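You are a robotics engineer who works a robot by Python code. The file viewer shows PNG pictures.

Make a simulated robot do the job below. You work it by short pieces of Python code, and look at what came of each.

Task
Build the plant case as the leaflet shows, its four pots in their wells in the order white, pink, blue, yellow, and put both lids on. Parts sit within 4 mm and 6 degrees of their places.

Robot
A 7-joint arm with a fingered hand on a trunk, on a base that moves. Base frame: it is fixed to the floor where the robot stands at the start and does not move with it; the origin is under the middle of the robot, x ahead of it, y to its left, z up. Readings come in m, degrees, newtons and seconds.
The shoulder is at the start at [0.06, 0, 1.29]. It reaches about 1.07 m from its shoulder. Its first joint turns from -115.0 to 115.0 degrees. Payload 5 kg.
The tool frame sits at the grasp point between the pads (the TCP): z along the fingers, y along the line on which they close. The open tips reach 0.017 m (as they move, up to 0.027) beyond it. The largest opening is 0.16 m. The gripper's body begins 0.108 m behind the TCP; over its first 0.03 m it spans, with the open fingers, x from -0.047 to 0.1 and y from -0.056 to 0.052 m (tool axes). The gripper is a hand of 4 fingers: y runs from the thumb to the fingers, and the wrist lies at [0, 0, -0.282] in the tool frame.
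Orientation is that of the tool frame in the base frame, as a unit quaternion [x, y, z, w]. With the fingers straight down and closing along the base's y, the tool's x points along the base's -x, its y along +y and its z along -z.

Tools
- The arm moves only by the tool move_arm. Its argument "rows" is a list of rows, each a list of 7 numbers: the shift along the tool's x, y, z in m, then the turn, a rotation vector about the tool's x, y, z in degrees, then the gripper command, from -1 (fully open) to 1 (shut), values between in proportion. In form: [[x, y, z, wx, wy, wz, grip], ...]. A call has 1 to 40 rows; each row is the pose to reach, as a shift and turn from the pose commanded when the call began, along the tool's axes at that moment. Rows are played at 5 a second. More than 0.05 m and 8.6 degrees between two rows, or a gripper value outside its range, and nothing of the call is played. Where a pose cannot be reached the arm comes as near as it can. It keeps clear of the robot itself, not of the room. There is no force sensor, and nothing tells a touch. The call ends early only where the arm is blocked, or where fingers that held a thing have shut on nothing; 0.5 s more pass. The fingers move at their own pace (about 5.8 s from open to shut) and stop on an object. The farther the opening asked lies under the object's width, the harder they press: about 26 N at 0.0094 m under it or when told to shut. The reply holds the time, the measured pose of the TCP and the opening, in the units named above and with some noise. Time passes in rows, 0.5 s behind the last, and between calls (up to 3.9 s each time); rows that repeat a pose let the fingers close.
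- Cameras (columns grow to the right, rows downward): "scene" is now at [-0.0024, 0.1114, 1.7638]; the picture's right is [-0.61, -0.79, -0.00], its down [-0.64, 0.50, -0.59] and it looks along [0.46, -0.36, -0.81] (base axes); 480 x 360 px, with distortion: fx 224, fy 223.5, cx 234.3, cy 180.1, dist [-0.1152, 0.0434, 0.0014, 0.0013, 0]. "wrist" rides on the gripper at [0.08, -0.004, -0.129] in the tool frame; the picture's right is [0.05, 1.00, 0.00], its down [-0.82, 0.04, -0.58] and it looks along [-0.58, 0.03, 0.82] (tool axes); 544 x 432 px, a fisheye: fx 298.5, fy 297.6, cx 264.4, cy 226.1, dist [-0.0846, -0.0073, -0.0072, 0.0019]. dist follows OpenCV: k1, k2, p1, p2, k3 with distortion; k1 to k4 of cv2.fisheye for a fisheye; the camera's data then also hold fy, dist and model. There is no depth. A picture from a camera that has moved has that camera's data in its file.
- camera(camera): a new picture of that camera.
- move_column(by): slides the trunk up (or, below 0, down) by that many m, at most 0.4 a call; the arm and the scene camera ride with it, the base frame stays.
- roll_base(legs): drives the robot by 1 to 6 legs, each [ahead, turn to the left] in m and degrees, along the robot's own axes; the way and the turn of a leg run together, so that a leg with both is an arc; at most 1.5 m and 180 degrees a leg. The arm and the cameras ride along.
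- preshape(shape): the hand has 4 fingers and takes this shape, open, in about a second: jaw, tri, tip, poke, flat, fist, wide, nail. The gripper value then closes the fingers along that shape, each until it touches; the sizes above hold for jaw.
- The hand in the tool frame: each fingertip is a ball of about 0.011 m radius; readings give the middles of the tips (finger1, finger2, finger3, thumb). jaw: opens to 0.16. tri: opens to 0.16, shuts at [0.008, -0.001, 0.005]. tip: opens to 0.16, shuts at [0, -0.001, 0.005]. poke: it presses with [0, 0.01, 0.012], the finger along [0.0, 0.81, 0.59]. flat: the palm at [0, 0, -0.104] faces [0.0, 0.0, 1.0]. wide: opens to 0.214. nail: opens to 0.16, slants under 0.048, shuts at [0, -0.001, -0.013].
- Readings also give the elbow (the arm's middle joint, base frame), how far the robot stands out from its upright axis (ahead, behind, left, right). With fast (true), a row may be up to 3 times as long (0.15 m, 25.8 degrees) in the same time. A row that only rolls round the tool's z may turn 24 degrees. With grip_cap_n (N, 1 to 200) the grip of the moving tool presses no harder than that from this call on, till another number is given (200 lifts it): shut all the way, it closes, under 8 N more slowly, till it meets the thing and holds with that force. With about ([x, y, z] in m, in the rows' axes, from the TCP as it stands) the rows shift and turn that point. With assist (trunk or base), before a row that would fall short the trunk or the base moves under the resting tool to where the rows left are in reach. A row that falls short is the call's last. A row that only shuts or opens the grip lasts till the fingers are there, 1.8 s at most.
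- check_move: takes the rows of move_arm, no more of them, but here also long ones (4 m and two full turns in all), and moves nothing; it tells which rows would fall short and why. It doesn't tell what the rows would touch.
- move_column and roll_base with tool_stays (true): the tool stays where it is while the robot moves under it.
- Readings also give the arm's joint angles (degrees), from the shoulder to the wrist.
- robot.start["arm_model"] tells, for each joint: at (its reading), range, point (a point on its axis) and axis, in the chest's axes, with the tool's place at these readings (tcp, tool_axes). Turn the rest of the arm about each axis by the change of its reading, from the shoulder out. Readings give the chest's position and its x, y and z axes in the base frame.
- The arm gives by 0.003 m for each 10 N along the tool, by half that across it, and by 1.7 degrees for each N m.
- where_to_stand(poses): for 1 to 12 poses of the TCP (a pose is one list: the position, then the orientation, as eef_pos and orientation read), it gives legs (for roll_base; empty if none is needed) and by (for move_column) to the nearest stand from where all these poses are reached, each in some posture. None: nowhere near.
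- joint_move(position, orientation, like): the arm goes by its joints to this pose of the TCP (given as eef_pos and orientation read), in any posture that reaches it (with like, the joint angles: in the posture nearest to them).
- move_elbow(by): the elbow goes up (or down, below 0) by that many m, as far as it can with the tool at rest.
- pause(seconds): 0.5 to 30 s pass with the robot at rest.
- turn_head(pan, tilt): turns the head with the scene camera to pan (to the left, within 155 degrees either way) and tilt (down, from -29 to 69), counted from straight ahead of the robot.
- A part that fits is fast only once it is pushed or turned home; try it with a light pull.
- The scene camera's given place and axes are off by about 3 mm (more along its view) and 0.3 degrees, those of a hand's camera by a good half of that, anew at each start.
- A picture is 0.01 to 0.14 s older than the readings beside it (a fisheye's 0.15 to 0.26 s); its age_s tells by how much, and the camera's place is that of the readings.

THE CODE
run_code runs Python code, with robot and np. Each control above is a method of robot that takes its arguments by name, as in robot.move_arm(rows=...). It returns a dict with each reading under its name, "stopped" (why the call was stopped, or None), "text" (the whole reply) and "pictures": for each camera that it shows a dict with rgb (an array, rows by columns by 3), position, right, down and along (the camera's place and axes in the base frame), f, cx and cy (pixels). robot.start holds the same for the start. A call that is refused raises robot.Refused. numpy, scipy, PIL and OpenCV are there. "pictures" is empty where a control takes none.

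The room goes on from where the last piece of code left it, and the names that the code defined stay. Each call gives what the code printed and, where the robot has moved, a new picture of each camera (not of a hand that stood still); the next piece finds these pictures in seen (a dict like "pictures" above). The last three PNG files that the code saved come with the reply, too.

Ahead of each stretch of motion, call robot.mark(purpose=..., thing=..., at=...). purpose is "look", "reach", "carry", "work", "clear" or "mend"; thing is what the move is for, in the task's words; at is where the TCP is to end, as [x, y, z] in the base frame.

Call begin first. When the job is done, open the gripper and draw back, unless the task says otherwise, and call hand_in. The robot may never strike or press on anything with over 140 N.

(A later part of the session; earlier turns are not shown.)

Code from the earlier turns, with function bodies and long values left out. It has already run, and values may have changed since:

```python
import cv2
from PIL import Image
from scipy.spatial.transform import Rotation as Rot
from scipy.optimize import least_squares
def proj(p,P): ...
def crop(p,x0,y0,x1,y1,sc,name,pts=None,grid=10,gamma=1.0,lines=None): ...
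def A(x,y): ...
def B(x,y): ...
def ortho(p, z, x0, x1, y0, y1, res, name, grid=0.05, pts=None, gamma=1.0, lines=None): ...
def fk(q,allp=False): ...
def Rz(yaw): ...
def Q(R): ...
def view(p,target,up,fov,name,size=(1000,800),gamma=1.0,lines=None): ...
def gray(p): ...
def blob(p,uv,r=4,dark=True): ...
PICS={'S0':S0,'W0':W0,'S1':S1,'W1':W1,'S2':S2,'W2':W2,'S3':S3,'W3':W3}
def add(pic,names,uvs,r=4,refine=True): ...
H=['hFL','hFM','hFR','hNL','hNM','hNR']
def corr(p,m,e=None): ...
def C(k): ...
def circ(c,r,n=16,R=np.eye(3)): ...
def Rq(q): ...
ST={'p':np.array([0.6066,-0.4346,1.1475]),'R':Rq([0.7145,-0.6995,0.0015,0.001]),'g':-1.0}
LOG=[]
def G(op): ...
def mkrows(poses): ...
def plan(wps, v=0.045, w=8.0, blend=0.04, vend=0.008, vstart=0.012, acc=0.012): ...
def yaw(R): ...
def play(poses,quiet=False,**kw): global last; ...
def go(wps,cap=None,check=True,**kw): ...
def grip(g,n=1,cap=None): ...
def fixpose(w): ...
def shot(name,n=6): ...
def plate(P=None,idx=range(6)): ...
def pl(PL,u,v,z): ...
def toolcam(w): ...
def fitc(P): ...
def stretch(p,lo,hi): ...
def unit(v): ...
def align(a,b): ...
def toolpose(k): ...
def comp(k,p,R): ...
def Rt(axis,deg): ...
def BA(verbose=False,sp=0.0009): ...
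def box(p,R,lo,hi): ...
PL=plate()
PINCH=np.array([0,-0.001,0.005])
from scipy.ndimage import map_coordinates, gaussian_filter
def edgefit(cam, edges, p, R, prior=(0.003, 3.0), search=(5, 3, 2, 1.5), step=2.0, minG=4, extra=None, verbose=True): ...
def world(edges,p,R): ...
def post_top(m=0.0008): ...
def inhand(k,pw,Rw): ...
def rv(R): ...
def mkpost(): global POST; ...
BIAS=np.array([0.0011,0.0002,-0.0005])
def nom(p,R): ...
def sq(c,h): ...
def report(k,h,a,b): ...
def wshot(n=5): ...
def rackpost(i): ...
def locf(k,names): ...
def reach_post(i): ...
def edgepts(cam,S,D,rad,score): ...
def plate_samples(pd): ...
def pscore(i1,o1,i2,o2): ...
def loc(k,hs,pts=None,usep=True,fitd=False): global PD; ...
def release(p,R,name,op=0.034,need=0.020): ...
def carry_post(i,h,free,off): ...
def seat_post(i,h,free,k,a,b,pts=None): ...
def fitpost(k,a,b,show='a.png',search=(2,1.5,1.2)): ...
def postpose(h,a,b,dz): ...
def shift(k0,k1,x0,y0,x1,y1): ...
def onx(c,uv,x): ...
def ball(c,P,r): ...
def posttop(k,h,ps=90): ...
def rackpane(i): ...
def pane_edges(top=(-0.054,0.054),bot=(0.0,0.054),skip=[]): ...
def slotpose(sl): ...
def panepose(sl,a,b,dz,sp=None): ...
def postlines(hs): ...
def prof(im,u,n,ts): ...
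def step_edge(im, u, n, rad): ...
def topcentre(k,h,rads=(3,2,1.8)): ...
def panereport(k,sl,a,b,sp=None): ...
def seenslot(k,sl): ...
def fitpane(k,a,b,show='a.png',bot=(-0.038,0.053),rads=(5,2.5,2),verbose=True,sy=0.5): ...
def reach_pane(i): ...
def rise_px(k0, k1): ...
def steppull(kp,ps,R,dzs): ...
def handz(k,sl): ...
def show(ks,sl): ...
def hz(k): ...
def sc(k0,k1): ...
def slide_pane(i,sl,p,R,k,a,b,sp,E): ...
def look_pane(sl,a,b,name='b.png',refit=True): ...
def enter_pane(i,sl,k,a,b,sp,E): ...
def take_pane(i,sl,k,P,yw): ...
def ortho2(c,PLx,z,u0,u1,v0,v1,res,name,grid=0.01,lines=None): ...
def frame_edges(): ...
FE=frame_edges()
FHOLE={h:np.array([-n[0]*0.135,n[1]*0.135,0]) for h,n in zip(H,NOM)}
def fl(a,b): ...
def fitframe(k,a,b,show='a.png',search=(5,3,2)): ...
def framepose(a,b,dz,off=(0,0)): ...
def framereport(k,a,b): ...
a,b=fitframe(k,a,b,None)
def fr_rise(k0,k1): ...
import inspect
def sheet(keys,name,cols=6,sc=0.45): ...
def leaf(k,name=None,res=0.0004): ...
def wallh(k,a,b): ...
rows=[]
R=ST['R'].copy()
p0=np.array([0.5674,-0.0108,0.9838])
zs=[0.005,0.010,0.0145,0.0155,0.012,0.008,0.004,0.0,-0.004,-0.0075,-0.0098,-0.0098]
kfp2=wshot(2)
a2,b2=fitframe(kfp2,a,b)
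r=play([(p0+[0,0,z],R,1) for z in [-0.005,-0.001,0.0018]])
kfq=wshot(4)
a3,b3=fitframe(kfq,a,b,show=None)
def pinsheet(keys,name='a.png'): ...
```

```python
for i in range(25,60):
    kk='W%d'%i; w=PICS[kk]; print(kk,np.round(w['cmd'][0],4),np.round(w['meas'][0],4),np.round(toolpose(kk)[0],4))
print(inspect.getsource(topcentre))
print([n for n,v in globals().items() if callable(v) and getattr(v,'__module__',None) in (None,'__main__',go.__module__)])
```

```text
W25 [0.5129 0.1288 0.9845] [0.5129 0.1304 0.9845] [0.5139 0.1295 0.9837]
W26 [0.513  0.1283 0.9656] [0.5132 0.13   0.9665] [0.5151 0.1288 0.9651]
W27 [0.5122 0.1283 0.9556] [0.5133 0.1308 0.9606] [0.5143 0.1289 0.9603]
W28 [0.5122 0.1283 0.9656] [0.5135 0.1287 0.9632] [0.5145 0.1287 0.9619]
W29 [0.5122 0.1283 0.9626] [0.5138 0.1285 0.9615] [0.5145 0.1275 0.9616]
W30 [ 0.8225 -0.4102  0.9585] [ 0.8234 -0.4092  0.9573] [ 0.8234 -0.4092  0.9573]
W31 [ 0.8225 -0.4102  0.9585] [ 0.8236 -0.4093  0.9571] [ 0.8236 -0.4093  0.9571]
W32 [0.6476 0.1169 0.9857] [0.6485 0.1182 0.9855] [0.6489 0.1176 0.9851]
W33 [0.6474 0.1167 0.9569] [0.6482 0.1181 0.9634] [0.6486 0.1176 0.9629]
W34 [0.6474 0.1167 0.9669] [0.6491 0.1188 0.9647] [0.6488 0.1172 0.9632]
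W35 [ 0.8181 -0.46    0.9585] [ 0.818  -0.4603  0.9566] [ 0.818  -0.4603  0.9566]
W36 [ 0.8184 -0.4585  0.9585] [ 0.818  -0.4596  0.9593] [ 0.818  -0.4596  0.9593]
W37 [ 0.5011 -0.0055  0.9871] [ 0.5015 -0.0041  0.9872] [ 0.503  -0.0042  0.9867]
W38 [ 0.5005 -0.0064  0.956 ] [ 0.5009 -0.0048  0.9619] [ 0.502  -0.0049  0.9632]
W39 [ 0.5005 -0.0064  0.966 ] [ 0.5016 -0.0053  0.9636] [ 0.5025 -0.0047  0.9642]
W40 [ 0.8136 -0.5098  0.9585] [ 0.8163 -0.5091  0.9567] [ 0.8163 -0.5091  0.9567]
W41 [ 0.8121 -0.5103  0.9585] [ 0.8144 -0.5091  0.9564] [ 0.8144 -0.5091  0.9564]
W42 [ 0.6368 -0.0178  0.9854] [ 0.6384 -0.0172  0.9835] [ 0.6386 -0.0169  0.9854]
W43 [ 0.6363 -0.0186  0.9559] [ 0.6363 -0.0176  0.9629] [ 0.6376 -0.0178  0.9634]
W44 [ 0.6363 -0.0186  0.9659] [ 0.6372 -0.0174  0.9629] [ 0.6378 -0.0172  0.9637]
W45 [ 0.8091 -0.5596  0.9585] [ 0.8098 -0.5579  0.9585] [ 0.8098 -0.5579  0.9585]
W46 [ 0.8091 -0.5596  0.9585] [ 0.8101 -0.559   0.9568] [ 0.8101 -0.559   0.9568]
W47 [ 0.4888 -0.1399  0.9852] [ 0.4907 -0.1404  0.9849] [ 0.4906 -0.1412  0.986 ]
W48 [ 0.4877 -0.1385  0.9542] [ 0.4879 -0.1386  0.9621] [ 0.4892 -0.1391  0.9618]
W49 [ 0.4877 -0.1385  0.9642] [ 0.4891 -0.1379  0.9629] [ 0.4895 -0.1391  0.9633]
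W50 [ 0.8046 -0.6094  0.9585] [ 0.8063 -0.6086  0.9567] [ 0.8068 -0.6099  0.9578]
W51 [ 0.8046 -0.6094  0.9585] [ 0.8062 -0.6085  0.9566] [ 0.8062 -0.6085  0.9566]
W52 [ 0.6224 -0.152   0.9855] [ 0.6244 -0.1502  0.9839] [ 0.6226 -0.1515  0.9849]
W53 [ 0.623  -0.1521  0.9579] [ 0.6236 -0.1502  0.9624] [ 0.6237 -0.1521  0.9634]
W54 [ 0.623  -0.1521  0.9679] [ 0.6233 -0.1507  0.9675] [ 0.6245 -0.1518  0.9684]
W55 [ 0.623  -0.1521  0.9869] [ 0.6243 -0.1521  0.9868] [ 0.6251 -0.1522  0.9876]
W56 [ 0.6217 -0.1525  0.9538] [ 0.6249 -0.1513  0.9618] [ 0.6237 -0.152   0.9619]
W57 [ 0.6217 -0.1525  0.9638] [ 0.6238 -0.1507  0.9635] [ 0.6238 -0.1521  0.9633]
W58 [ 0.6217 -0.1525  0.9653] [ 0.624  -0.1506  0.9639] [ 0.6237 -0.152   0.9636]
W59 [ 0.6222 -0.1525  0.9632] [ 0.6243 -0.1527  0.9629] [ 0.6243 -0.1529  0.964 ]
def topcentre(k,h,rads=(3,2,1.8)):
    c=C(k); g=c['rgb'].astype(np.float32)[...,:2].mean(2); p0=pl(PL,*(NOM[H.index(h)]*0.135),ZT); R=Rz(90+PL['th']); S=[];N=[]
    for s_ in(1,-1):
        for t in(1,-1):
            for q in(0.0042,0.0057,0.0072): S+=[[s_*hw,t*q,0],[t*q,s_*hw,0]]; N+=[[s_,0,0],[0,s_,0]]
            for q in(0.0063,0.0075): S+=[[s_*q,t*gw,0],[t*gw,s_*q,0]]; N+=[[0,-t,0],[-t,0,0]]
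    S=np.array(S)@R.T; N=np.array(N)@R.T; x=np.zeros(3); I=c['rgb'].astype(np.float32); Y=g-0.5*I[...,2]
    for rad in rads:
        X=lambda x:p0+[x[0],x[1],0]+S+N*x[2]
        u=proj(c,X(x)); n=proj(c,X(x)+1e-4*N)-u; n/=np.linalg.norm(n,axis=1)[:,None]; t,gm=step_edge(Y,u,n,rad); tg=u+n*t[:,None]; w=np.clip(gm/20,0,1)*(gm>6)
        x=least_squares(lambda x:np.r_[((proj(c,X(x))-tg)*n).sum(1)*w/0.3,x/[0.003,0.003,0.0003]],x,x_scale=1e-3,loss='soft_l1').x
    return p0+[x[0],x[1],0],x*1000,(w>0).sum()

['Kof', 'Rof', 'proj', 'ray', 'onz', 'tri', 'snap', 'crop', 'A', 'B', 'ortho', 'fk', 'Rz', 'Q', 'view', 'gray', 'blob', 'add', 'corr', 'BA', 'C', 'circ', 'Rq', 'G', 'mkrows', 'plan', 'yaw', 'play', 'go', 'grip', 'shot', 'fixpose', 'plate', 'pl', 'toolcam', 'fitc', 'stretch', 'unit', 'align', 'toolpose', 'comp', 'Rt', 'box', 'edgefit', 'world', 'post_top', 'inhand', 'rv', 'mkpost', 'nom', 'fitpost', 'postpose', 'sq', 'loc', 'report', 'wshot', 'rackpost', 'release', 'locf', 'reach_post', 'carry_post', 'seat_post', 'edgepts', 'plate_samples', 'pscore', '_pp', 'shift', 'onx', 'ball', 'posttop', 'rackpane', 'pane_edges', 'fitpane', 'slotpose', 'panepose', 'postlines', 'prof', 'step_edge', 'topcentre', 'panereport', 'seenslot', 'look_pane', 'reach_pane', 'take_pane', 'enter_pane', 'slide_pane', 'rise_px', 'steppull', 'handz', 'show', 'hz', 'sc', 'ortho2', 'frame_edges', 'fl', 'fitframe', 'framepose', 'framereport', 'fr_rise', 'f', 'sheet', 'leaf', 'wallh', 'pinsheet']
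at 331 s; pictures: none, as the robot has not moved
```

```python
robot.mark(purpose='work',thing='top frame',at=list(p0-[0,0,0.001]))
play([(p0-[0,0,0.001],R,1)])
release(p0-[0,0,0.001],R,'top frame',op=0.034,need=0.027); T=np.array(last['fingertips']); print(T,BIAS)
def presspose(u):
    T=np.array(last['fingertips']); d=T[1]-T[3]; ti=np.degrees(np.arctan2(d[2],d[1])); Rp=Rz(180+PL['th'])@Rt('x',-ti)
    return nom(pl(PL,u,0,0.9843+0.011)-Rp@((T[1]+T[3])/2),Rp)
pf,Rp=presspose(0.0665); pn,_=presspose(-0.0665); print(pf,pn)
robot.mark(purpose='work',thing='top frame',at=list(pf))
ps=plan([(p0+[0,0,0.033],None),(pf+[0,0,0.016],Rp),(pf+[0,0,0.001],None)],blend=0.012,v=0.025,vstart=0.008,vend=0.005,acc=0.008)
ps+=[(pf+[0.0003*z/0.013,0,-z],Rp,ST['g']) for z in(0.003,0.007,0.0105,0.013)]
r=play(ps); print(r['fingertips'])
kA=wshot(3)
a4,b4=inhand(kA,pl(PL,0,0,0.9843),Rz(180+PL['th'])); a4,b4=fitframe(kA,a4,b4); framereport(kA,a4,b4)
```

```text
t 331.9 pos [0.5694, -0.0107, 0.9825] err mm [ 2.   0.1 -0.3] deg [ 0.13 -0.17  0.12] gap 0.0164 q [-1.3, 59.3, 53.5, 96.1, -72.6, 61.0, -24.3]
t 333.5 pos [0.5693, -0.0106, 0.9824] err mm [ 1.9  0.2 -0.4] deg [ 0.24 -0.28  0.  ] gap 0.0346 q [-1.4, 59.3, 53.4, 96.1, -72.6, 61.0, -24.3]
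[[ 0.0304  0.0266  0.0054]
 [ 0.0007  0.0266  0.0058]
 [-0.0294  0.0279  0.0071]
 [ 0.0009 -0.0298  0.0045]] [ 0.0011  0.0002 -0.0005]
[ 0.636  -0.0152  1.001 ] [ 0.5035 -0.0033  1.001 ]
t 336.0 pos [0.6373, -0.0153, 1.0009] err mm [ 1.  -0.1 12.9] deg [-0.77 -0.13  0.05] gap 0.0353 q [-4.6, 62.1, 50.7, 81.4, -71.2, 71.3, -37.9]
STOPPED t: 336.0
eef_pos: [0.6373, -0.0153, 1.0009]
orientation: [0.045, 0.999, 0.004, 0.002]
finger_gap: 0.0353
shape: jaw
fingertips: [[0.0304, 0.0266, 0.0054], [0.0007, 0.0266, 0.0058], [-0.0294, 0.0279, 0.0071], [0.0004, -0.0283, 0.0034]]
joint angles: [-4.6, 62.1, 50.7, 81.4, -71.2, 71.3, -37.9]
elbow: [0.4679, -0.3304, 1.4487]
joints allow a turn about the tool's z of: [300.0, -130.0]
trunk travel left (down, up): [-0.9, 0.09]
robot x, y, heading: [0.062, -0.3986, 1.3]
stands out: [0.651, 0.302, 0.451, 0.345]
chest position: [0.0588, -0.3993, 1.2909]
chest axes: [[0.9998, 0.0189, 0.0015], [-0.0189, 0.9998, 0.001], [-0.0015, -0.0011, 1.0]]
head pan, tilt: [-7.9, 56.0]
Traceback (most recent call last):
  File "code97", line 12, in <module>
    r=play(ps); print(r['fingertips'])
  File "code13", line 48, in play
    print('STOPPED',r['text']); raise RuntimeError('stopped')
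                                ^^^^^^^^^^^^^^^^^^^^^^^^^^^^^
RuntimeError: stopped
at 336 s; pictures: scene, wrist
```

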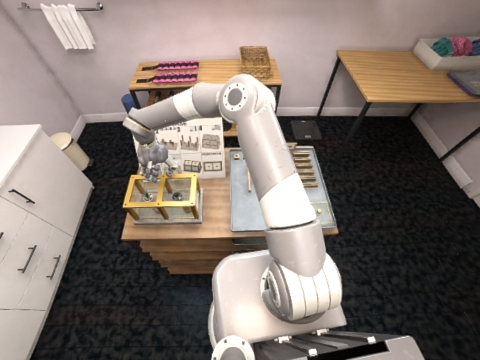

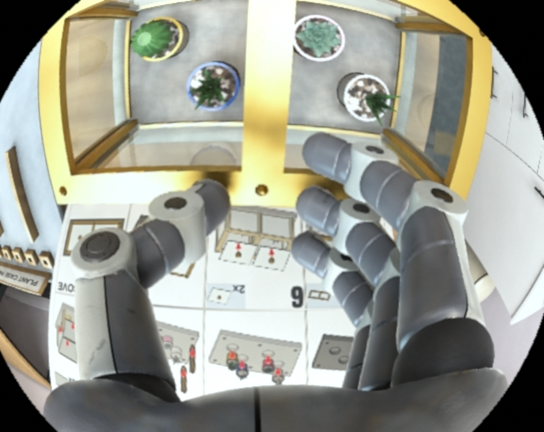

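```python
kA=wshot(3)
def frame_abs(k,show='a.png'):
    loc(k,[]) if False else None
    c=C(k); R0=Rz(180+PL['th']); E=[([0.0785,-0.146,0],[0.0785,0.146,0]),([-0.0785,-0.146,0],[-0.0785,0.146,0]),([-0.0785,0.146,0],[0.0785,0.146,0]),([-0.0785,-0.146,0],[0.0785,-0.146,0])]
    for s_ in(1,-1):
        q=[[-0.05625,s_*0.01125,0],[0.05625,s_*0.01125,0],[0.05625,s_*0.12375,0],[-0.05625,s_*0.12375,0]]; E+=[(q[i],q[(i+1)%4]) for i in range(4)]
    pp,RR=edgefit(c,E,pl(PL,0,0,0.9843),R0,prior=(0.003,0.5),search=(5,3,2),step=4)
    print('frame',np.round(pp,4),'d mm',np.round((pp-pl(PL,0,0,0.9843))*1000,1),rv(R0.T@RR))
    if show: crop(c,0,0,544,330,2.6,show,lines=world(E,pp,RR),grid=50)
    return pp,RR
FA=frame_abs(kA)
crop(C(kA),30,110,330,230,5,'b.png')
```

```text
fit: used 397 of 658 median px 0.25
frame [ 0.5687 -0.0098  0.9847] d mm [-1.2  0.7  0.4] [ 0.22  0.31 -0.02]
at 336 s; pictures: a.png, b.png
```

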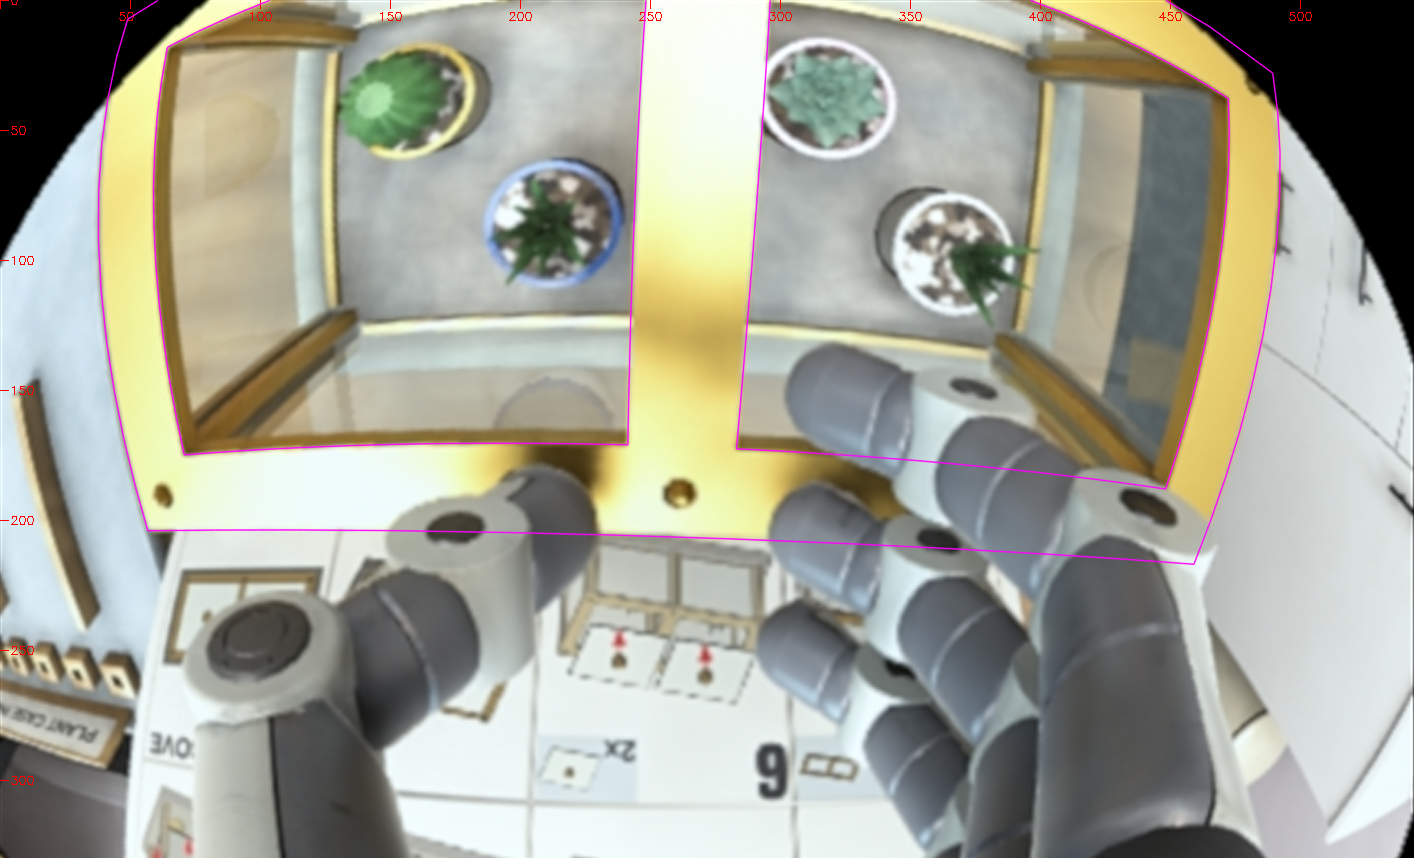

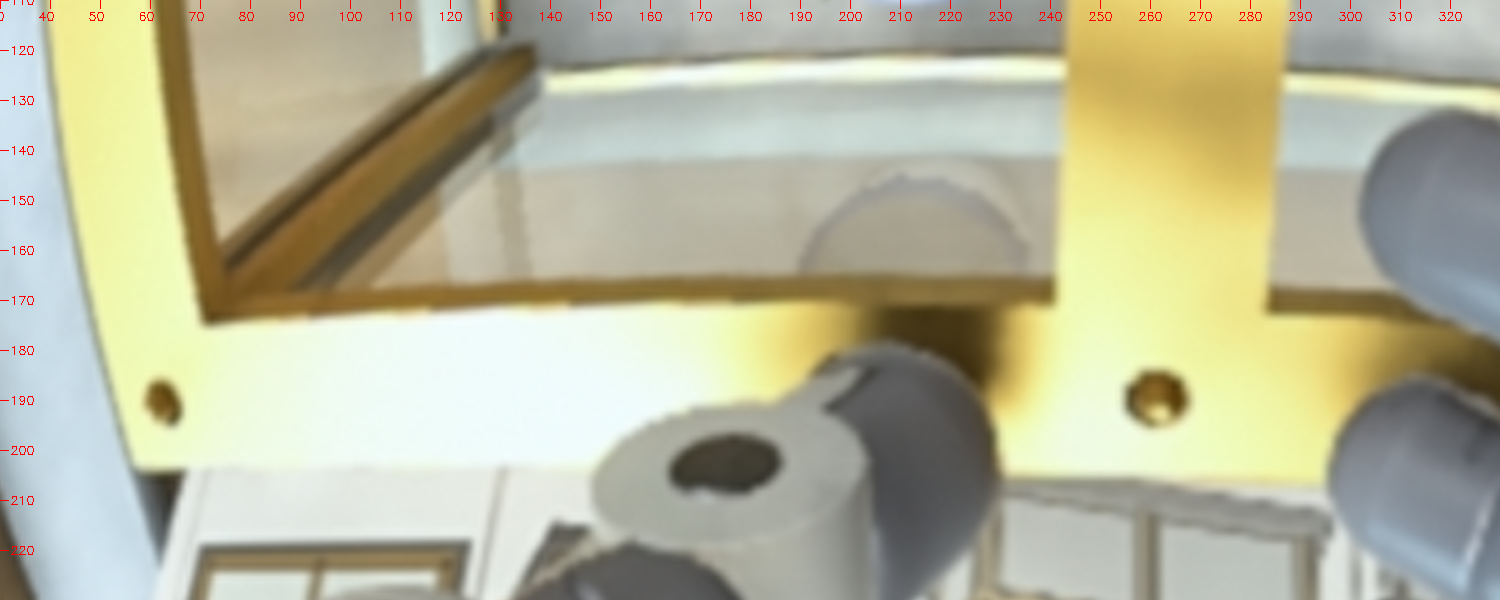

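```python
L1=np.array([0.502,-0.519,0.84]); L2=np.array([0.463,-0.697,0.84])
def vis(P):
    out=[]
    for kk in PICS:
        if kk[0]!='W': continue
        c=C(kk); uv=proj(c,[P])[0]; d=np.linalg.norm(np.array(c['position'])-P)
        if 30<uv[0]<510 and 20<uv[1]<330 and (P-np.array(c['position']))@np.array(c['along'])>0: out.append((round(d,3),kk,np.round(uv).astype(int).tolist(),np.round(np.array(c['position'])-P,2).tolist()))
    return sorted(out)
v1=vis(L1); v2=vis(L2)
for x in v1[:24]: print(x)
print()
for x in v2[:14]: print(x)
def lidsheet(P,keys,name,half=0.095,S=480):
    ims=[]
    for kk in keys:
        c=C(kk); o=np.array(c['position']); z=unit(P-o); x=unit(np.cross(z,[0,0,1])); y=np.cross(z,x)
        t=np.linspace(-half,half,S); Y,X=np.meshgrid(t,t,indexing='ij'); uv=proj(c,(P+X[...,None]*x+Y[...,None]*y).reshape(-1,3)).reshape(S,S,2).astype(np.float32)
        im=np.clip(cv2.remap(c['rgb'].astype(np.float32),uv[...,0],uv[...,1],cv2.INTER_CUBIC),0,255).astype(np.uint8).copy(); cv2.putText(im,kk,(4,16),0,0.55,(255,0,0),2); ims.append(im)
    Image.fromarray(np.vstack([np.hstack(ims[i:i+3]) for i in range(0,len(ims),3)])).save(name)
lidsheet(L1,['W10','W9','W14','W13','W60','W62'],'a.png')
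lidsheet(L2,['W14','W13','W70','W94','W98','W2'],'b.png')
```

```text
(np.float64(0.238), 'W14', [98, 263], [0.12, -0.13, 0.16])
(np.float64(0.255), 'W5', [380, 300], [0.12, 0.17, 0.15])
(np.float64(0.293), 'W9', [486, 136], [0.14, 0.15, 0.2])
(np.float64(0.307), 'W17', [424, 242], [0.02, 0.23, 0.2])
(np.float64(0.31), 'W4', [356, 246], [0.12, 0.17, 0.23])
(np.float64(0.328), 'W99', [31, 29], [0.21, -0.1, 0.24])
(np.float64(0.333), 'W13', [146, 199], [0.12, -0.13, 0.28])
(np.float64(0.346), 'W98', [43, 27], [0.2, -0.1, 0.26])
(np.float64(0.441), 'W30', [33, 268], [0.32, 0.17, 0.26])
(np.float64(0.441), 'W31', [33, 268], [0.32, 0.17, 0.26])
(np.float64(0.45), 'W2', [340, 55], [0.11, 0.01, 0.44])
(np.float64(0.45), 'W3', [339, 56], [0.11, 0.0, 0.44])
(np.float64(0.464), 'W23', [43, 294], [0.32, 0.22, 0.25])
(np.float64(0.466), 'W22', [44, 293], [0.32, 0.22, 0.26])
(np.float64(0.486), 'W24', [53, 280], [0.32, 0.22, 0.29])
(np.float64(0.494), 'W21', [57, 274], [0.32, 0.22, 0.3])
(np.float64(0.528), 'W20', [342, 328], [0.11, 0.43, 0.29])
(np.float64(0.649), 'W101', [202, 322], [0.12, 0.51, 0.38])
(np.float64(0.653), 'W66', [262, 320], [-0.02, 0.53, 0.38])
(np.float64(0.656), 'W64', [258, 318], [-0.02, 0.53, 0.39])
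(np.float64(0.656), 'W65', [261, 318], [-0.02, 0.53, 0.39])
(np.float64(0.658), 'W100', [200, 319], [0.12, 0.51, 0.39])
(np.float64(0.668), 'W63', [263, 312], [-0.01, 0.53, 0.41])
(np.float64(0.771), 'W0', [283, 330], [-0.63, -0.08, 0.44])

(np.float64(0.228), 'W14', [331, 297], [0.16, 0.05, 0.16])
(np.float64(0.28), 'W61', [107, 170], [0.12, 0.09, 0.23])
(np.float64(0.28), 'W62', [103, 168], [0.13, 0.09, 0.23])
(np.float64(0.297), 'W71', [71, 173], [0.16, 0.08, 0.23])
(np.float64(0.306), 'W60', [114, 154], [0.13, 0.09, 0.27])
(np.float64(0.324), 'W70', [81, 161], [0.17, 0.08, 0.26])
(np.float64(0.324), 'W94', [45, 178], [0.21, 0.08, 0.24])
(np.float64(0.325), 'W13', [310, 223], [0.16, 0.04, 0.28])
(np.float64(0.341), 'W93', [57, 165], [0.2, 0.08, 0.26])
(np.float64(0.365), 'W98', [34, 171], [0.24, 0.08, 0.26])
(np.float64(0.447), 'W4', [425, 306], [0.16, 0.35, 0.23])
(np.float64(0.458), 'W17', [446, 318], [0.06, 0.41, 0.2])
(np.float64(0.471), 'W45', [30, 283], [0.34, 0.2, 0.26])
(np.float64(0.497), 'W41', [42, 308], [0.34, 0.25, 0.26])
at 336 s; pictures: a.png, b.png
```

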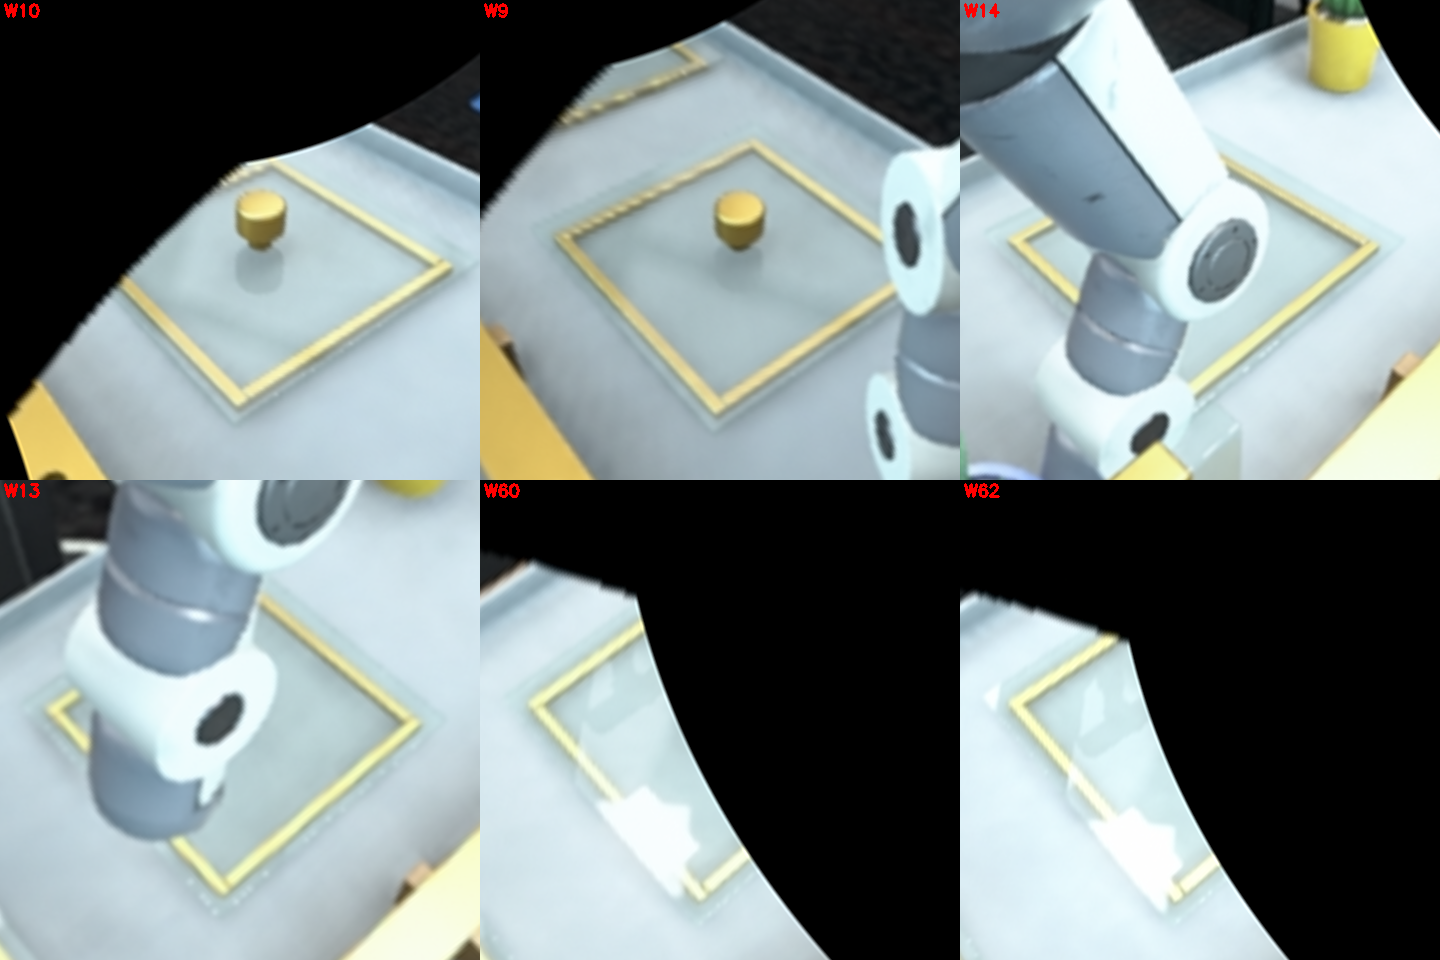

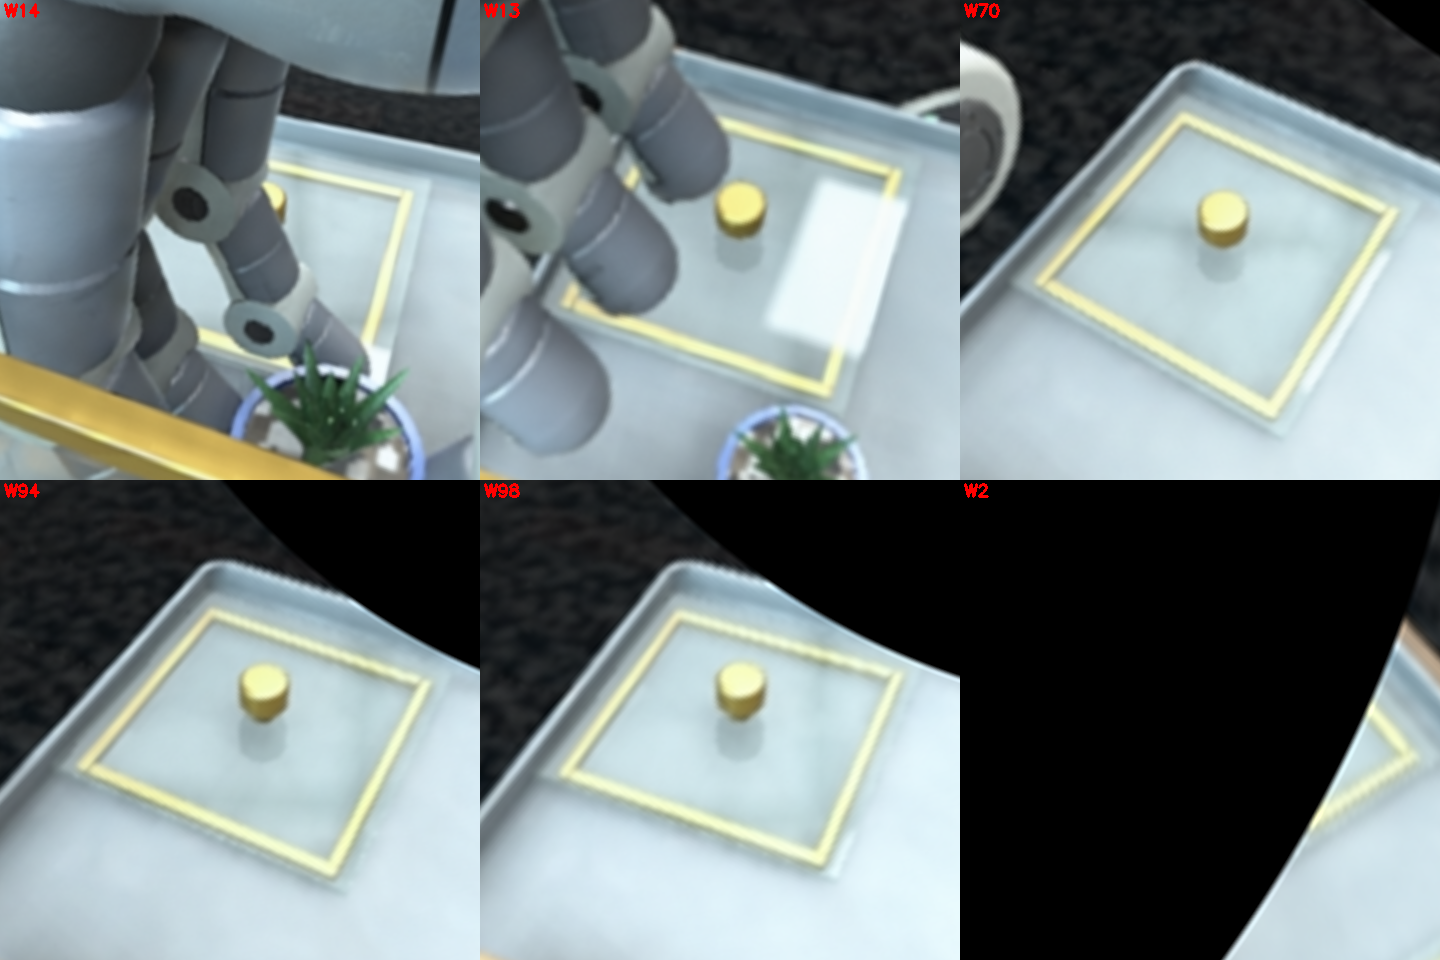

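```python
def sheetpt(P,kk,px,half=0.095,S=480):
    c=C(kk); o=np.array(c['position']); z=unit(P-o); x=unit(np.cross(z,[0,0,1])); y=np.cross(z,x)
    X=(px[0]%S)/(S-1)*2*half-half; Y=(px[1]%S)/(S-1)*2*half-half
    return o,unit(P+X*x+Y*y-o)
def atz(r,z): return r[0]+r[1]*(z-r[0][2])/r[1][2]
c1=[atz(sheetpt(L1,'W9',q),0.830) for q in[(556,238),(752,141),(718,414)]]+[atz(sheetpt(L1,'W10',(452,266)),0.830)]
c2=[atz(sheetpt(L2,'W70',q),0.830) for q in[(1035,282),(1182,113),(1275,419),(1397,209)]]
print(np.array(c1),np.mean(c1,0)); print(np.array(c2),np.mean(c2,0))
def yel(c): I=c['rgb'].astype(np.float32); return (I[...,0]+I[...,1])/2-I[...,2]
def rimS(h,n=14):
    S=[];N=[]
    for q in range(4):
        Rq_=Rt('z',90*q)
        for t in np.linspace(-0.046,0.046,n): S.append(Rq_@[h,t,0]); N.append(Rq_@[1,0,0])
    return np.array(S),np.array(N)
def rimobs(c,pp,RR,h,rad=0.006,n=14):
    S,N=rimS(h,n); Y=yel(c); ts=np.arange(-rad,rad+1e-9,0.0002); out=[]
    for s_,n_ in zip(S,N):
        uv=proj(c,pp+(s_+ts[:,None]*n_)@RR.T)
        if uv.min()<3 or uv[:,0].max()>540 or uv[:,1].max()>380: continue
        pr=map_coordinates(Y,[uv[:,1],uv[:,0]],order=1); br=map_coordinates(c['rgb'][...,1].astype(np.float32),[uv[:,1],uv[:,0]],order=1)
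        base=max(pr[0],pr[-1]); pk=pr.max()-base
        if pk<25 or min(br[0],br[-1])<0.75*max(br[0],br[-1]): continue
        w=np.clip(pr-base-0.3*pk,0,None); t=(w*ts).sum()/w.sum()
        u=proj(c,[pp+RR@(s_+t*n_)])[0]; d=proj(c,[pp+RR@(s_+t*n_+1e-4*np.cross([0,0,1],n_))])[0]-u; d/=np.linalg.norm(d)
        out.append((s_-h*n_,n_,u,np.array([-d[1],d[0]]),(pr>base+pk/2).sum()*0.2))
    return out
def fitlid_multi(keys,x0):
    x=np.array(x0,float)
    for it in range(3):
        O={kk:rimobs(C(kk),x[:3],Rt('z',x[3]),x[4]) for kk in keys}; cs={kk:C(kk) for kk in keys}
        def f(x):
            r=[]
            for kk,o in O.items():
                if o: r.append(((proj(cs[kk],x[:3]+np.array([q[0]+x[4]*q[1] for q in o])@Rt('z',x[3]).T)-[q[2] for q in o])*[q[3] for q in o]).sum(1))
            return np.concatenate(r)
        o_=least_squares(f,x,x_scale=[1e-3,1e-3,1e-3,1,1e-3],loss='soft_l1'); x=o_.x
    print(np.round(x,4),{kk:len(o) for kk,o in O.items()},np.median(np.abs(o_.fun)),np.median([q[4] for o in O.values() for q in o])); return x
def y0(c): d=c[2]-c[0]; return (np.degrees(np.arctan2(d[1],d[0]))+45)%90-45
X1=fitlid_multi(['W2','W3','W4','W5','W9','W10','W13','W14','W17','W60','W62','W98','W99'],list(np.mean(c1,0))+[y0(c1),0.052])
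X2=fitlid_multi(['W2','W9','W13','W14','W60','W61','W62','W70','W71','W93','W94','W98','W45','W41'],list(np.mean(c2,0))+[y0(c2),0.052])
for P,X,L in[(L1,X1,[('W10',(260,206)),('W9',(739,207))]),(L2,X2,[('W13',(741,203)),('W70',(1223,211)),('W94',(264,682)),('W98',(741,680))])]:
    for kk,q in L:
        o,d=sheetpt(P,kk,q); t=(X[:2]-o[:2])@d[:2]/(d[:2]@d[:2]); print(kk,np.round(o+t*d,4))
```

```text
[[ 0.5437 -0.5741  0.83  ]
 [ 0.4364 -0.5653  0.83  ]
 [ 0.553  -0.4659  0.83  ]
 [ 0.4433 -0.4571  0.83  ]] [ 0.4941 -0.5156  0.83  ]
[[ 0.5045 -0.7492  0.83  ]
 [ 0.3966 -0.7395  0.83  ]
 [ 0.5145 -0.641   0.83  ]
 [ 0.4051 -0.6327  0.83  ]] [ 0.4552 -0.6906  0.83  ]
[ 0.4946 -0.5155  0.8312 -4.8628  0.0524] {'W2': 56, 'W3': 49, 'W4': 24, 'W5': 9, 'W9': 46, 'W10': 36, 'W13': 32, 'W14': 32, 'W17': 2, 'W60': 17, 'W62': 15, 'W98': 21, 'W99': 13} 0.1760405326107864 6.0
[ 0.453  -0.6908  0.831  -5.1617  0.0523] {'W2': 5, 'W9': 0, 'W13': 24, 'W14': 23, 'W60': 55, 'W61': 56, 'W62': 55, 'W70': 41, 'W71': 56, 'W93': 43, 'W94': 56, 'W98': 44, 'W45': 16, 'W41': 13} 0.2831969195043973 5.6000000000000005
W10 [ 0.4945 -0.5154  0.8543]
W9 [ 0.4948 -0.5157  0.8549]
W13 [ 0.4531 -0.6911  0.8541]
W70 [ 0.4533 -0.6916  0.8505]
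W94 [ 0.453  -0.6907  0.854 ]
W98 [ 0.4532 -0.6914  0.8544]
at 336 s; pictures: none, as the robot has not moved
```

```python
ims=[]
for kk,X in[('W10',X1),('W9',X1),('W62',X2),('W94',X2)]:
    c=C(kk); P=np.array([X[0],X[1],0.8545]); u,v=proj(c,[P-[0,0,0.012]])[0]
    ln=circ(P-[0,0,0.001],0.01,24)+circ(P-[0,0,0.013],0.01,24)+circ(P-[0,0,0.02],0.005,24)
    ims.append(np.vstack([crop(c,u-22,v-22,u+22,v+22,8,None,grid=0)[:350,:350],crop(c,u-22,v-22,u+22,v+22,8,None,grid=0,lines=ln)[:350,:350]]))
Image.fromarray(np.hstack(ims)).save('a.png')
lidsheet(np.array([X1[0],X1[1],0.84]),['W10','W9','W99'],'b.png',half=0.03)
for l in LOG:
    if l[2].get('shape')=='tri': print(l[2]['shape'],l[2]['finger_gap'],l[2]['fingertips'])
print(sorted({(l[2]['finger_gap'],str(l[2]['fingertips'])) for l in LOG if l[2].get('shape')=='tip'})[::4])
```

```text
[(0.012, '[[0.0298, 0.1254, -0.0159], [0.0005, 0.0182, 0.0068], [-0.03, 0.1254, -0.0149], [0.0, -0.0197, 0.0045]]'), (0.0134, '[[0.0291, 0.1147, -0.0068], [0.0003, 0.0154, 0.0062], [-0.03, 0.1135, -0.0077], [-0.0003, -0.0189, 0.0027]]'), (0.0134, '[[0.0304, 0.0983, 0.0045], [0.0003, 0.0154, 0.0062], [-0.0299, 0.0975, 0.0039], [-0.0003, -0.0189, 0.0027]]'), (0.0142, '[[0.03, 0.0987, 0.003], [0.0003, 0.0159, 0.0064], [-0.0299, 0.0992, 0.0036], [-0.0008, -0.0174, 0.0027]]'), (0.0143, '[[0.0302, 0.0945, 0.005], [-0.0002, 0.0169, 0.0062], [-0.0298, 0.0952, 0.0044], [0.0002, -0.0174, 0.0025]]'), (0.0144, '[[0.0304, 0.0953, 0.0037], [0.0006, 0.0176, 0.0043], [-0.0296, 0.0964, 0.0042], [-0.0003, -0.0185, 0.0031]]'), (0.0149, '[[0.0295, 0.0939, 0.0039], [-0.0001, 0.0159, 0.0048], [-0.0308, 0.095, 0.0048], [0.0004, -0.0187, 0.0034]]'), (0.0254, '[[0.0297, 0.1009, 0.0014], [0.0002, 0.0228, 0.006], [-0.0304, 0.1, 0.0026], [0.0003, -0.0247, 0.0039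]]'), (0.0276, '[[0.0306, 0.1238, -0.0138], [0.0005, 0.0248, 0.0068], [-0.0301, 0.1255, -0.0154], [0.0006, -0.0274, 0.0042]]'), (0.0334, '[[0.0301, 0.1113, -0.0035], [-0.0008, 0.0274, 0.0057], [-0.0295, 0.1142, -0.0059], [0.0004, -0.0288, 0.0044]]'), (0.0359, '[[0.0292, 0.1246, -0.015], [-0.0003, 0.0283, 0.0055], [-0.03, 0.1249, -0.0149], [0.0002, -0.0305, 0.004]]')]
at 336 s; pictures: a.png, b.png
```

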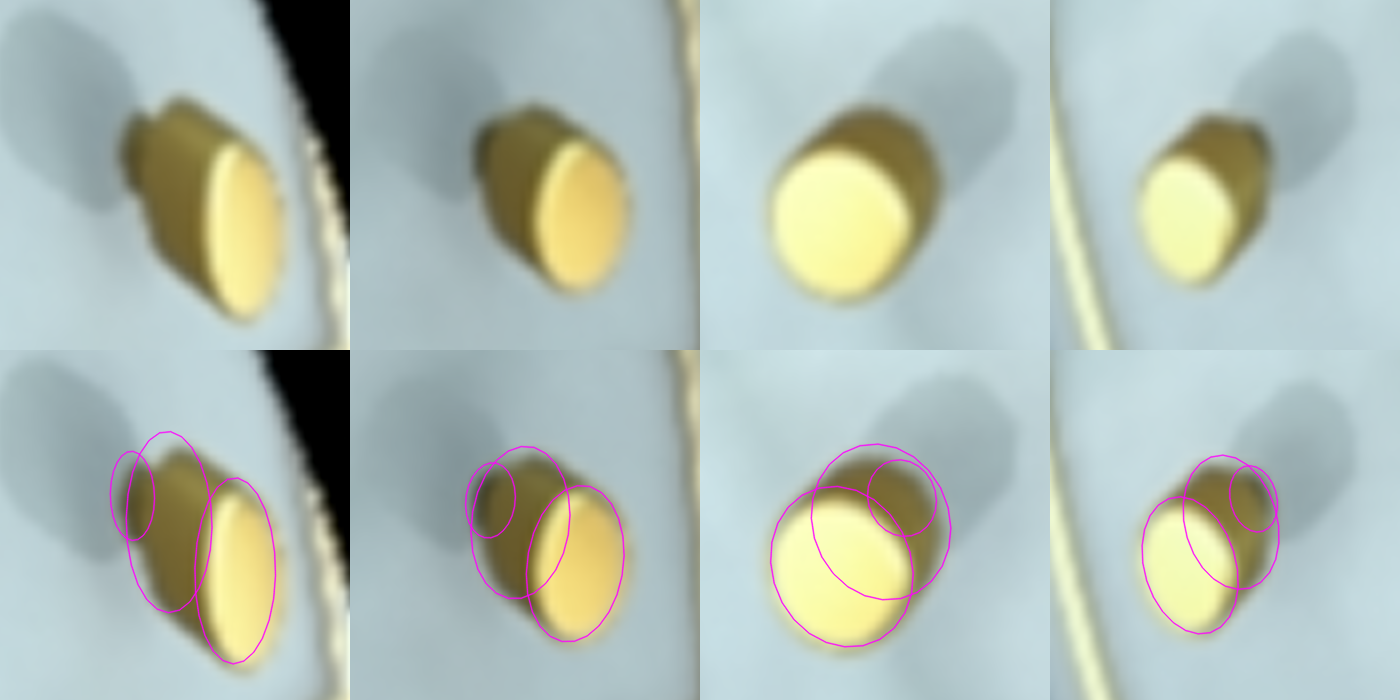

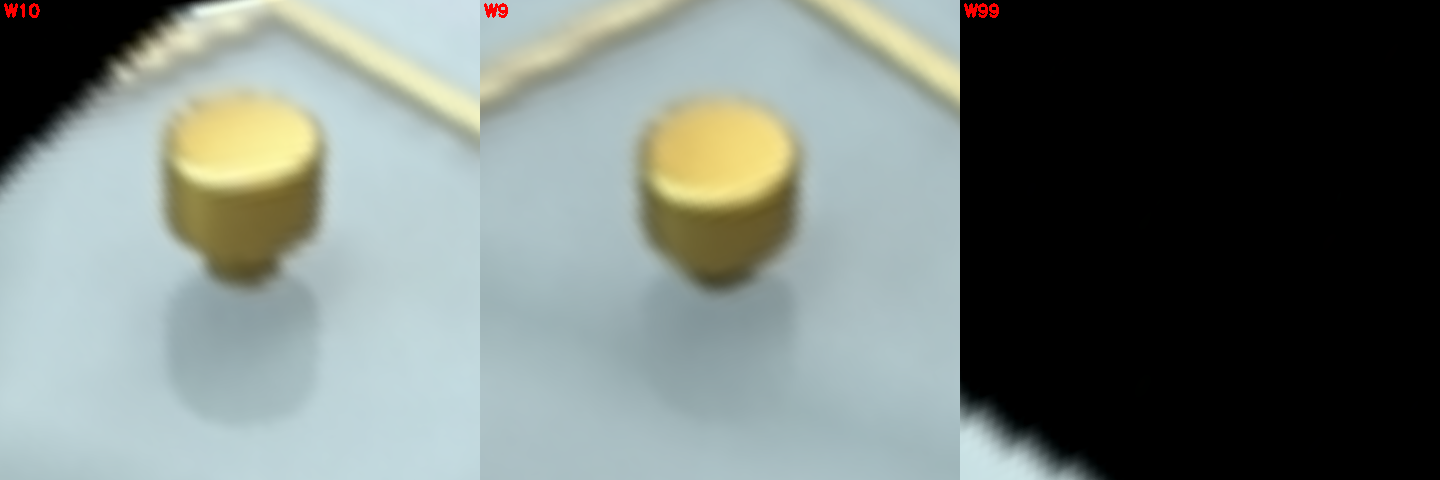

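```python
def play(poses,quiet=False,tol=0.01,**kw):
    global last
    while poses:
        part,poses=poses[:40],poses[40:]
        r=robot.move_arm(rows=[[float(a) for a in x] for x in mkrows(part)],**kw); last=r
        ST['p'],ST['R'],ST['g']=part[-1][0].copy(),part[-1][1].copy(),part[-1][2]
        LOG.append((ST['p'].copy(),ST['R'].copy(),{k:v for k,v in r.items() if k!='pictures'},{k:v for k,v in r['pictures'].get('wrist',{}).items() if k!='rgb'}))
        e=np.array(r['eef_pos'])-ST['p']; er=np.degrees(Rot.from_matrix(Rq(r['orientation'])@ST['R'].T).as_rotvec())
        if not quiet: print('t',r['t'],'pos',r['eef_pos'],'err mm',np.round(e*1000,1),'deg',np.round(er,2),'gap',r['finger_gap'],'q',r['joint angles'])
        if r['stopped'] or np.linalg.norm(e)>tol:
            print('STOPPED',r['text']); raise RuntimeError('stopped')
    return r
pn,Rp2=presspose(-0.0665)
robot.mark(purpose='work',thing='top frame',at=list(pn))
ps=plan([(pf+[0,0,0.018],ST['R']),(pn+[0,0,0.018],Rp2),(pn+[0,0,0.001],None)],blend=0.013,v=0.035,vstart=0.008,vend=0.005,acc=0.008)
ps+=[(pn+[0.0003*z/0.013,0,-z],Rp2,ST['g']) for z in(0.003,0.007,0.0105,0.0125)]
print(np.array([q[0] for q in ps]))
r=play(ps,tol=0.016); print(r['fingertips'])
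kB=wshot(3); FB=frame_abs(kB)
```

```text
[[ 0.6362 -0.0152  0.9997]
 [ 0.6308 -0.0148  1.0172]
 [ 0.6041 -0.0125  1.0189]
 [ 0.5707 -0.0097  1.0187]
 [ 0.5392 -0.0071  1.0186]
 [ 0.5152 -0.0051  1.0185]
 [ 0.5032 -0.0041  1.0102]
 [ 0.5032 -0.0041  1.0014]
 [ 0.5032 -0.0041  0.9974]
 [ 0.5033 -0.0041  0.9934]
 [ 0.5034 -0.0041  0.9899]
 [ 0.5035 -0.0041  0.9879]]
t 338.9 pos [0.5043, -0.006, 1.0007] err mm [ 0.8 -1.9 12.8] deg [-1.37 -0.05 -0.06] gap 0.0353 q [-4.1, 54.5, 54.4, 103.5, -72.3, 61.4, -15.9]
[[0.0304, 0.0266, 0.0054], [0.0007, 0.0266, 0.0058], [-0.0294, 0.0279, 0.0071], [0.0004, -0.0283, 0.0034]]
fit: used 358 of 509 median px 0.21
frame [ 0.5703 -0.0104  0.9841] d mm [ 0.3  0.  -0.2] [ 0.17 -0.05 -0.08]
at 339 s; pictures: scene, wrist, a.png
```

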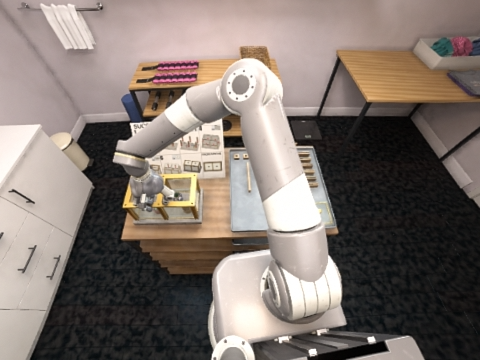

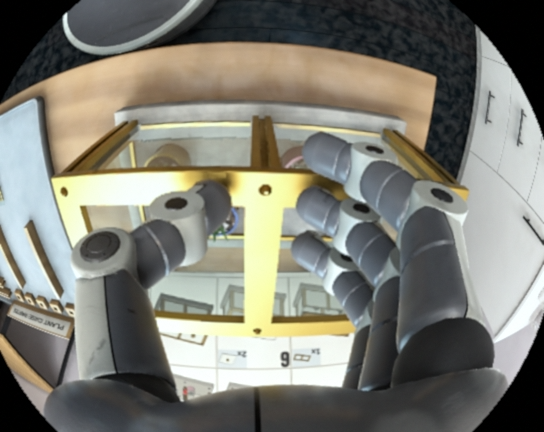

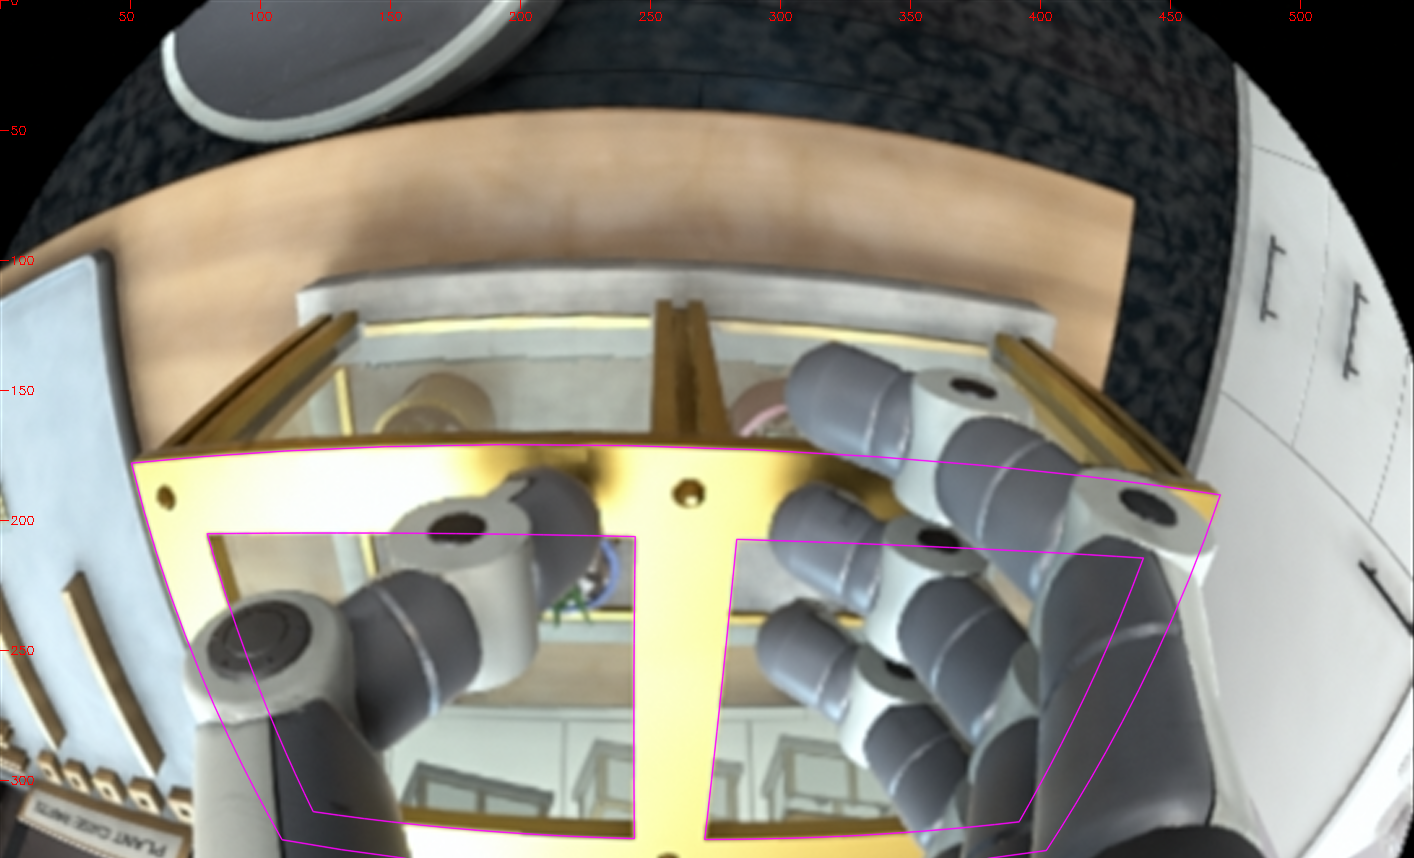

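```python
KN=0.8545-0.8311   # knob top over the lip's fitted plane
def lidgrasp(X,zp=0.8492):
    Rg=Rz(180+X[3])@Rt('x',-3.7); return np.array([X[0],X[1],zp])-Rg@PINCH,Rg
def fitlid(cam,pp,RR,prior=(0.004,3.0),rads=(0.008,0.006,0.006),h=0.0524):
    x=np.zeros(6); pose=lambda x:(pp+x[:3],RR@Rot.from_rotvec(x[3:]).as_matrix())
    for rad in rads:
        o=rimobs(cam,*pose(x),h,rad,24); S=np.array([q[0]+h*q[1] for q in o]); Uo=np.array([q[2] for q in o]); No=np.array([q[3] for q in o])
        def f(x):
            p_,R_=pose(x); return np.r_[((proj(cam,p_+S@R_.T)-Uo)*No).sum(1)/0.4,x[:3]/np.array(prior[0]),x[3:]/np.radians(prior[1])]
        s=least_squares(f,x,x_scale=1e-3,loss='soft_l1'); x=s.x
    print('lid fit',len(o),'px',np.round(np.median(np.abs(s.fun[:-6]))*0.4,2)); return pose(x)
def lidlines(a,b):
    q=[a+b@np.array([sx*0.0524,sy*0.0524,0]) for sx,sy in[(1,1),(1,-1),(-1,-1),(-1,1)]]
    return [(q[i],q[(i+1)%4]) for i in range(4)]+circ(a+b@[0,0,-KN+0.0005],0.0097,20,b)
P1,Rg1=lidgrasp(X1); pg,Rg=nom(P1+[0,0,0.005],Rg1)
robot.mark(purpose='reach',thing='lid 1',at=list(P1))
wps=[(pn+[0,0,0.035],ST['R']),([0.497,-0.29,1.03],None),(pg+[0,0.0,0.085],Rg),(pg,Rg)]
kw=dict(blend=[0.018,0.1,0.04],vend=0.005)
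ps=plan(wps,**kw); print(np.array([q[0] for q in ps]))
go(wps,**kw)
k=wshot(); tc=toolcam(PICS[k]); al,bl=inhand(k,X1[:3],Rz(180+X1[3])); print(al,rv(bl))
al,bl=fitlid(tc,al,bl,prior=(0.003,0.5)); print(al,rv(bl),'knob top - pinch',al+bl@[0,0,-KN]-PINCH)
crop(tc,100,60,440,340,4,'a.png',lines=lidlines(al,bl),grid=50)
```

```text
[[ 0.5034 -0.0041  1.0056]
 [ 0.5031 -0.0108  1.0326]
 [ 0.5022 -0.051   1.0345]
 [ 0.5012 -0.0953  1.0337]
 [ 0.5003 -0.1396  1.0329]
 [ 0.4993 -0.1839  1.032 ]
 [ 0.4984 -0.2281  1.0299]
 [ 0.4975 -0.272   1.0245]
 [ 0.4967 -0.3154  1.0157]
 [ 0.496  -0.358   1.0036]
 [ 0.4953 -0.3997  0.9885]
 [ 0.4947 -0.4411  0.9728]
 [ 0.494  -0.4824  0.9569]
 [ 0.4936 -0.5117  0.9265]
 [ 0.4935 -0.515   0.8929]
 [ 0.4935 -0.515   0.8705]
 [ 0.4935 -0.515   0.8598]]
t 342.7 pos [0.4947, -0.5161, 0.8582] err mm [ 1.2 -1.1 -1.6] deg [ 0.29 -0.3  -0.13] gap 0.0337 q [57.4, 57.2, 37.7, 126.0, -88.6, 32.3, -46.7]
[ 0.0003 -0.0013  0.027 ] [ 3.91  0.25 -0.22]
lid fit 48 px 0.12
[ 0.0014 -0.0007  0.0281] [3.67 0.93 0.15] knob top - pinch [ 0.001   0.0018 -0.0002]
at 343 s; pictures: scene, wrist, a.png
```

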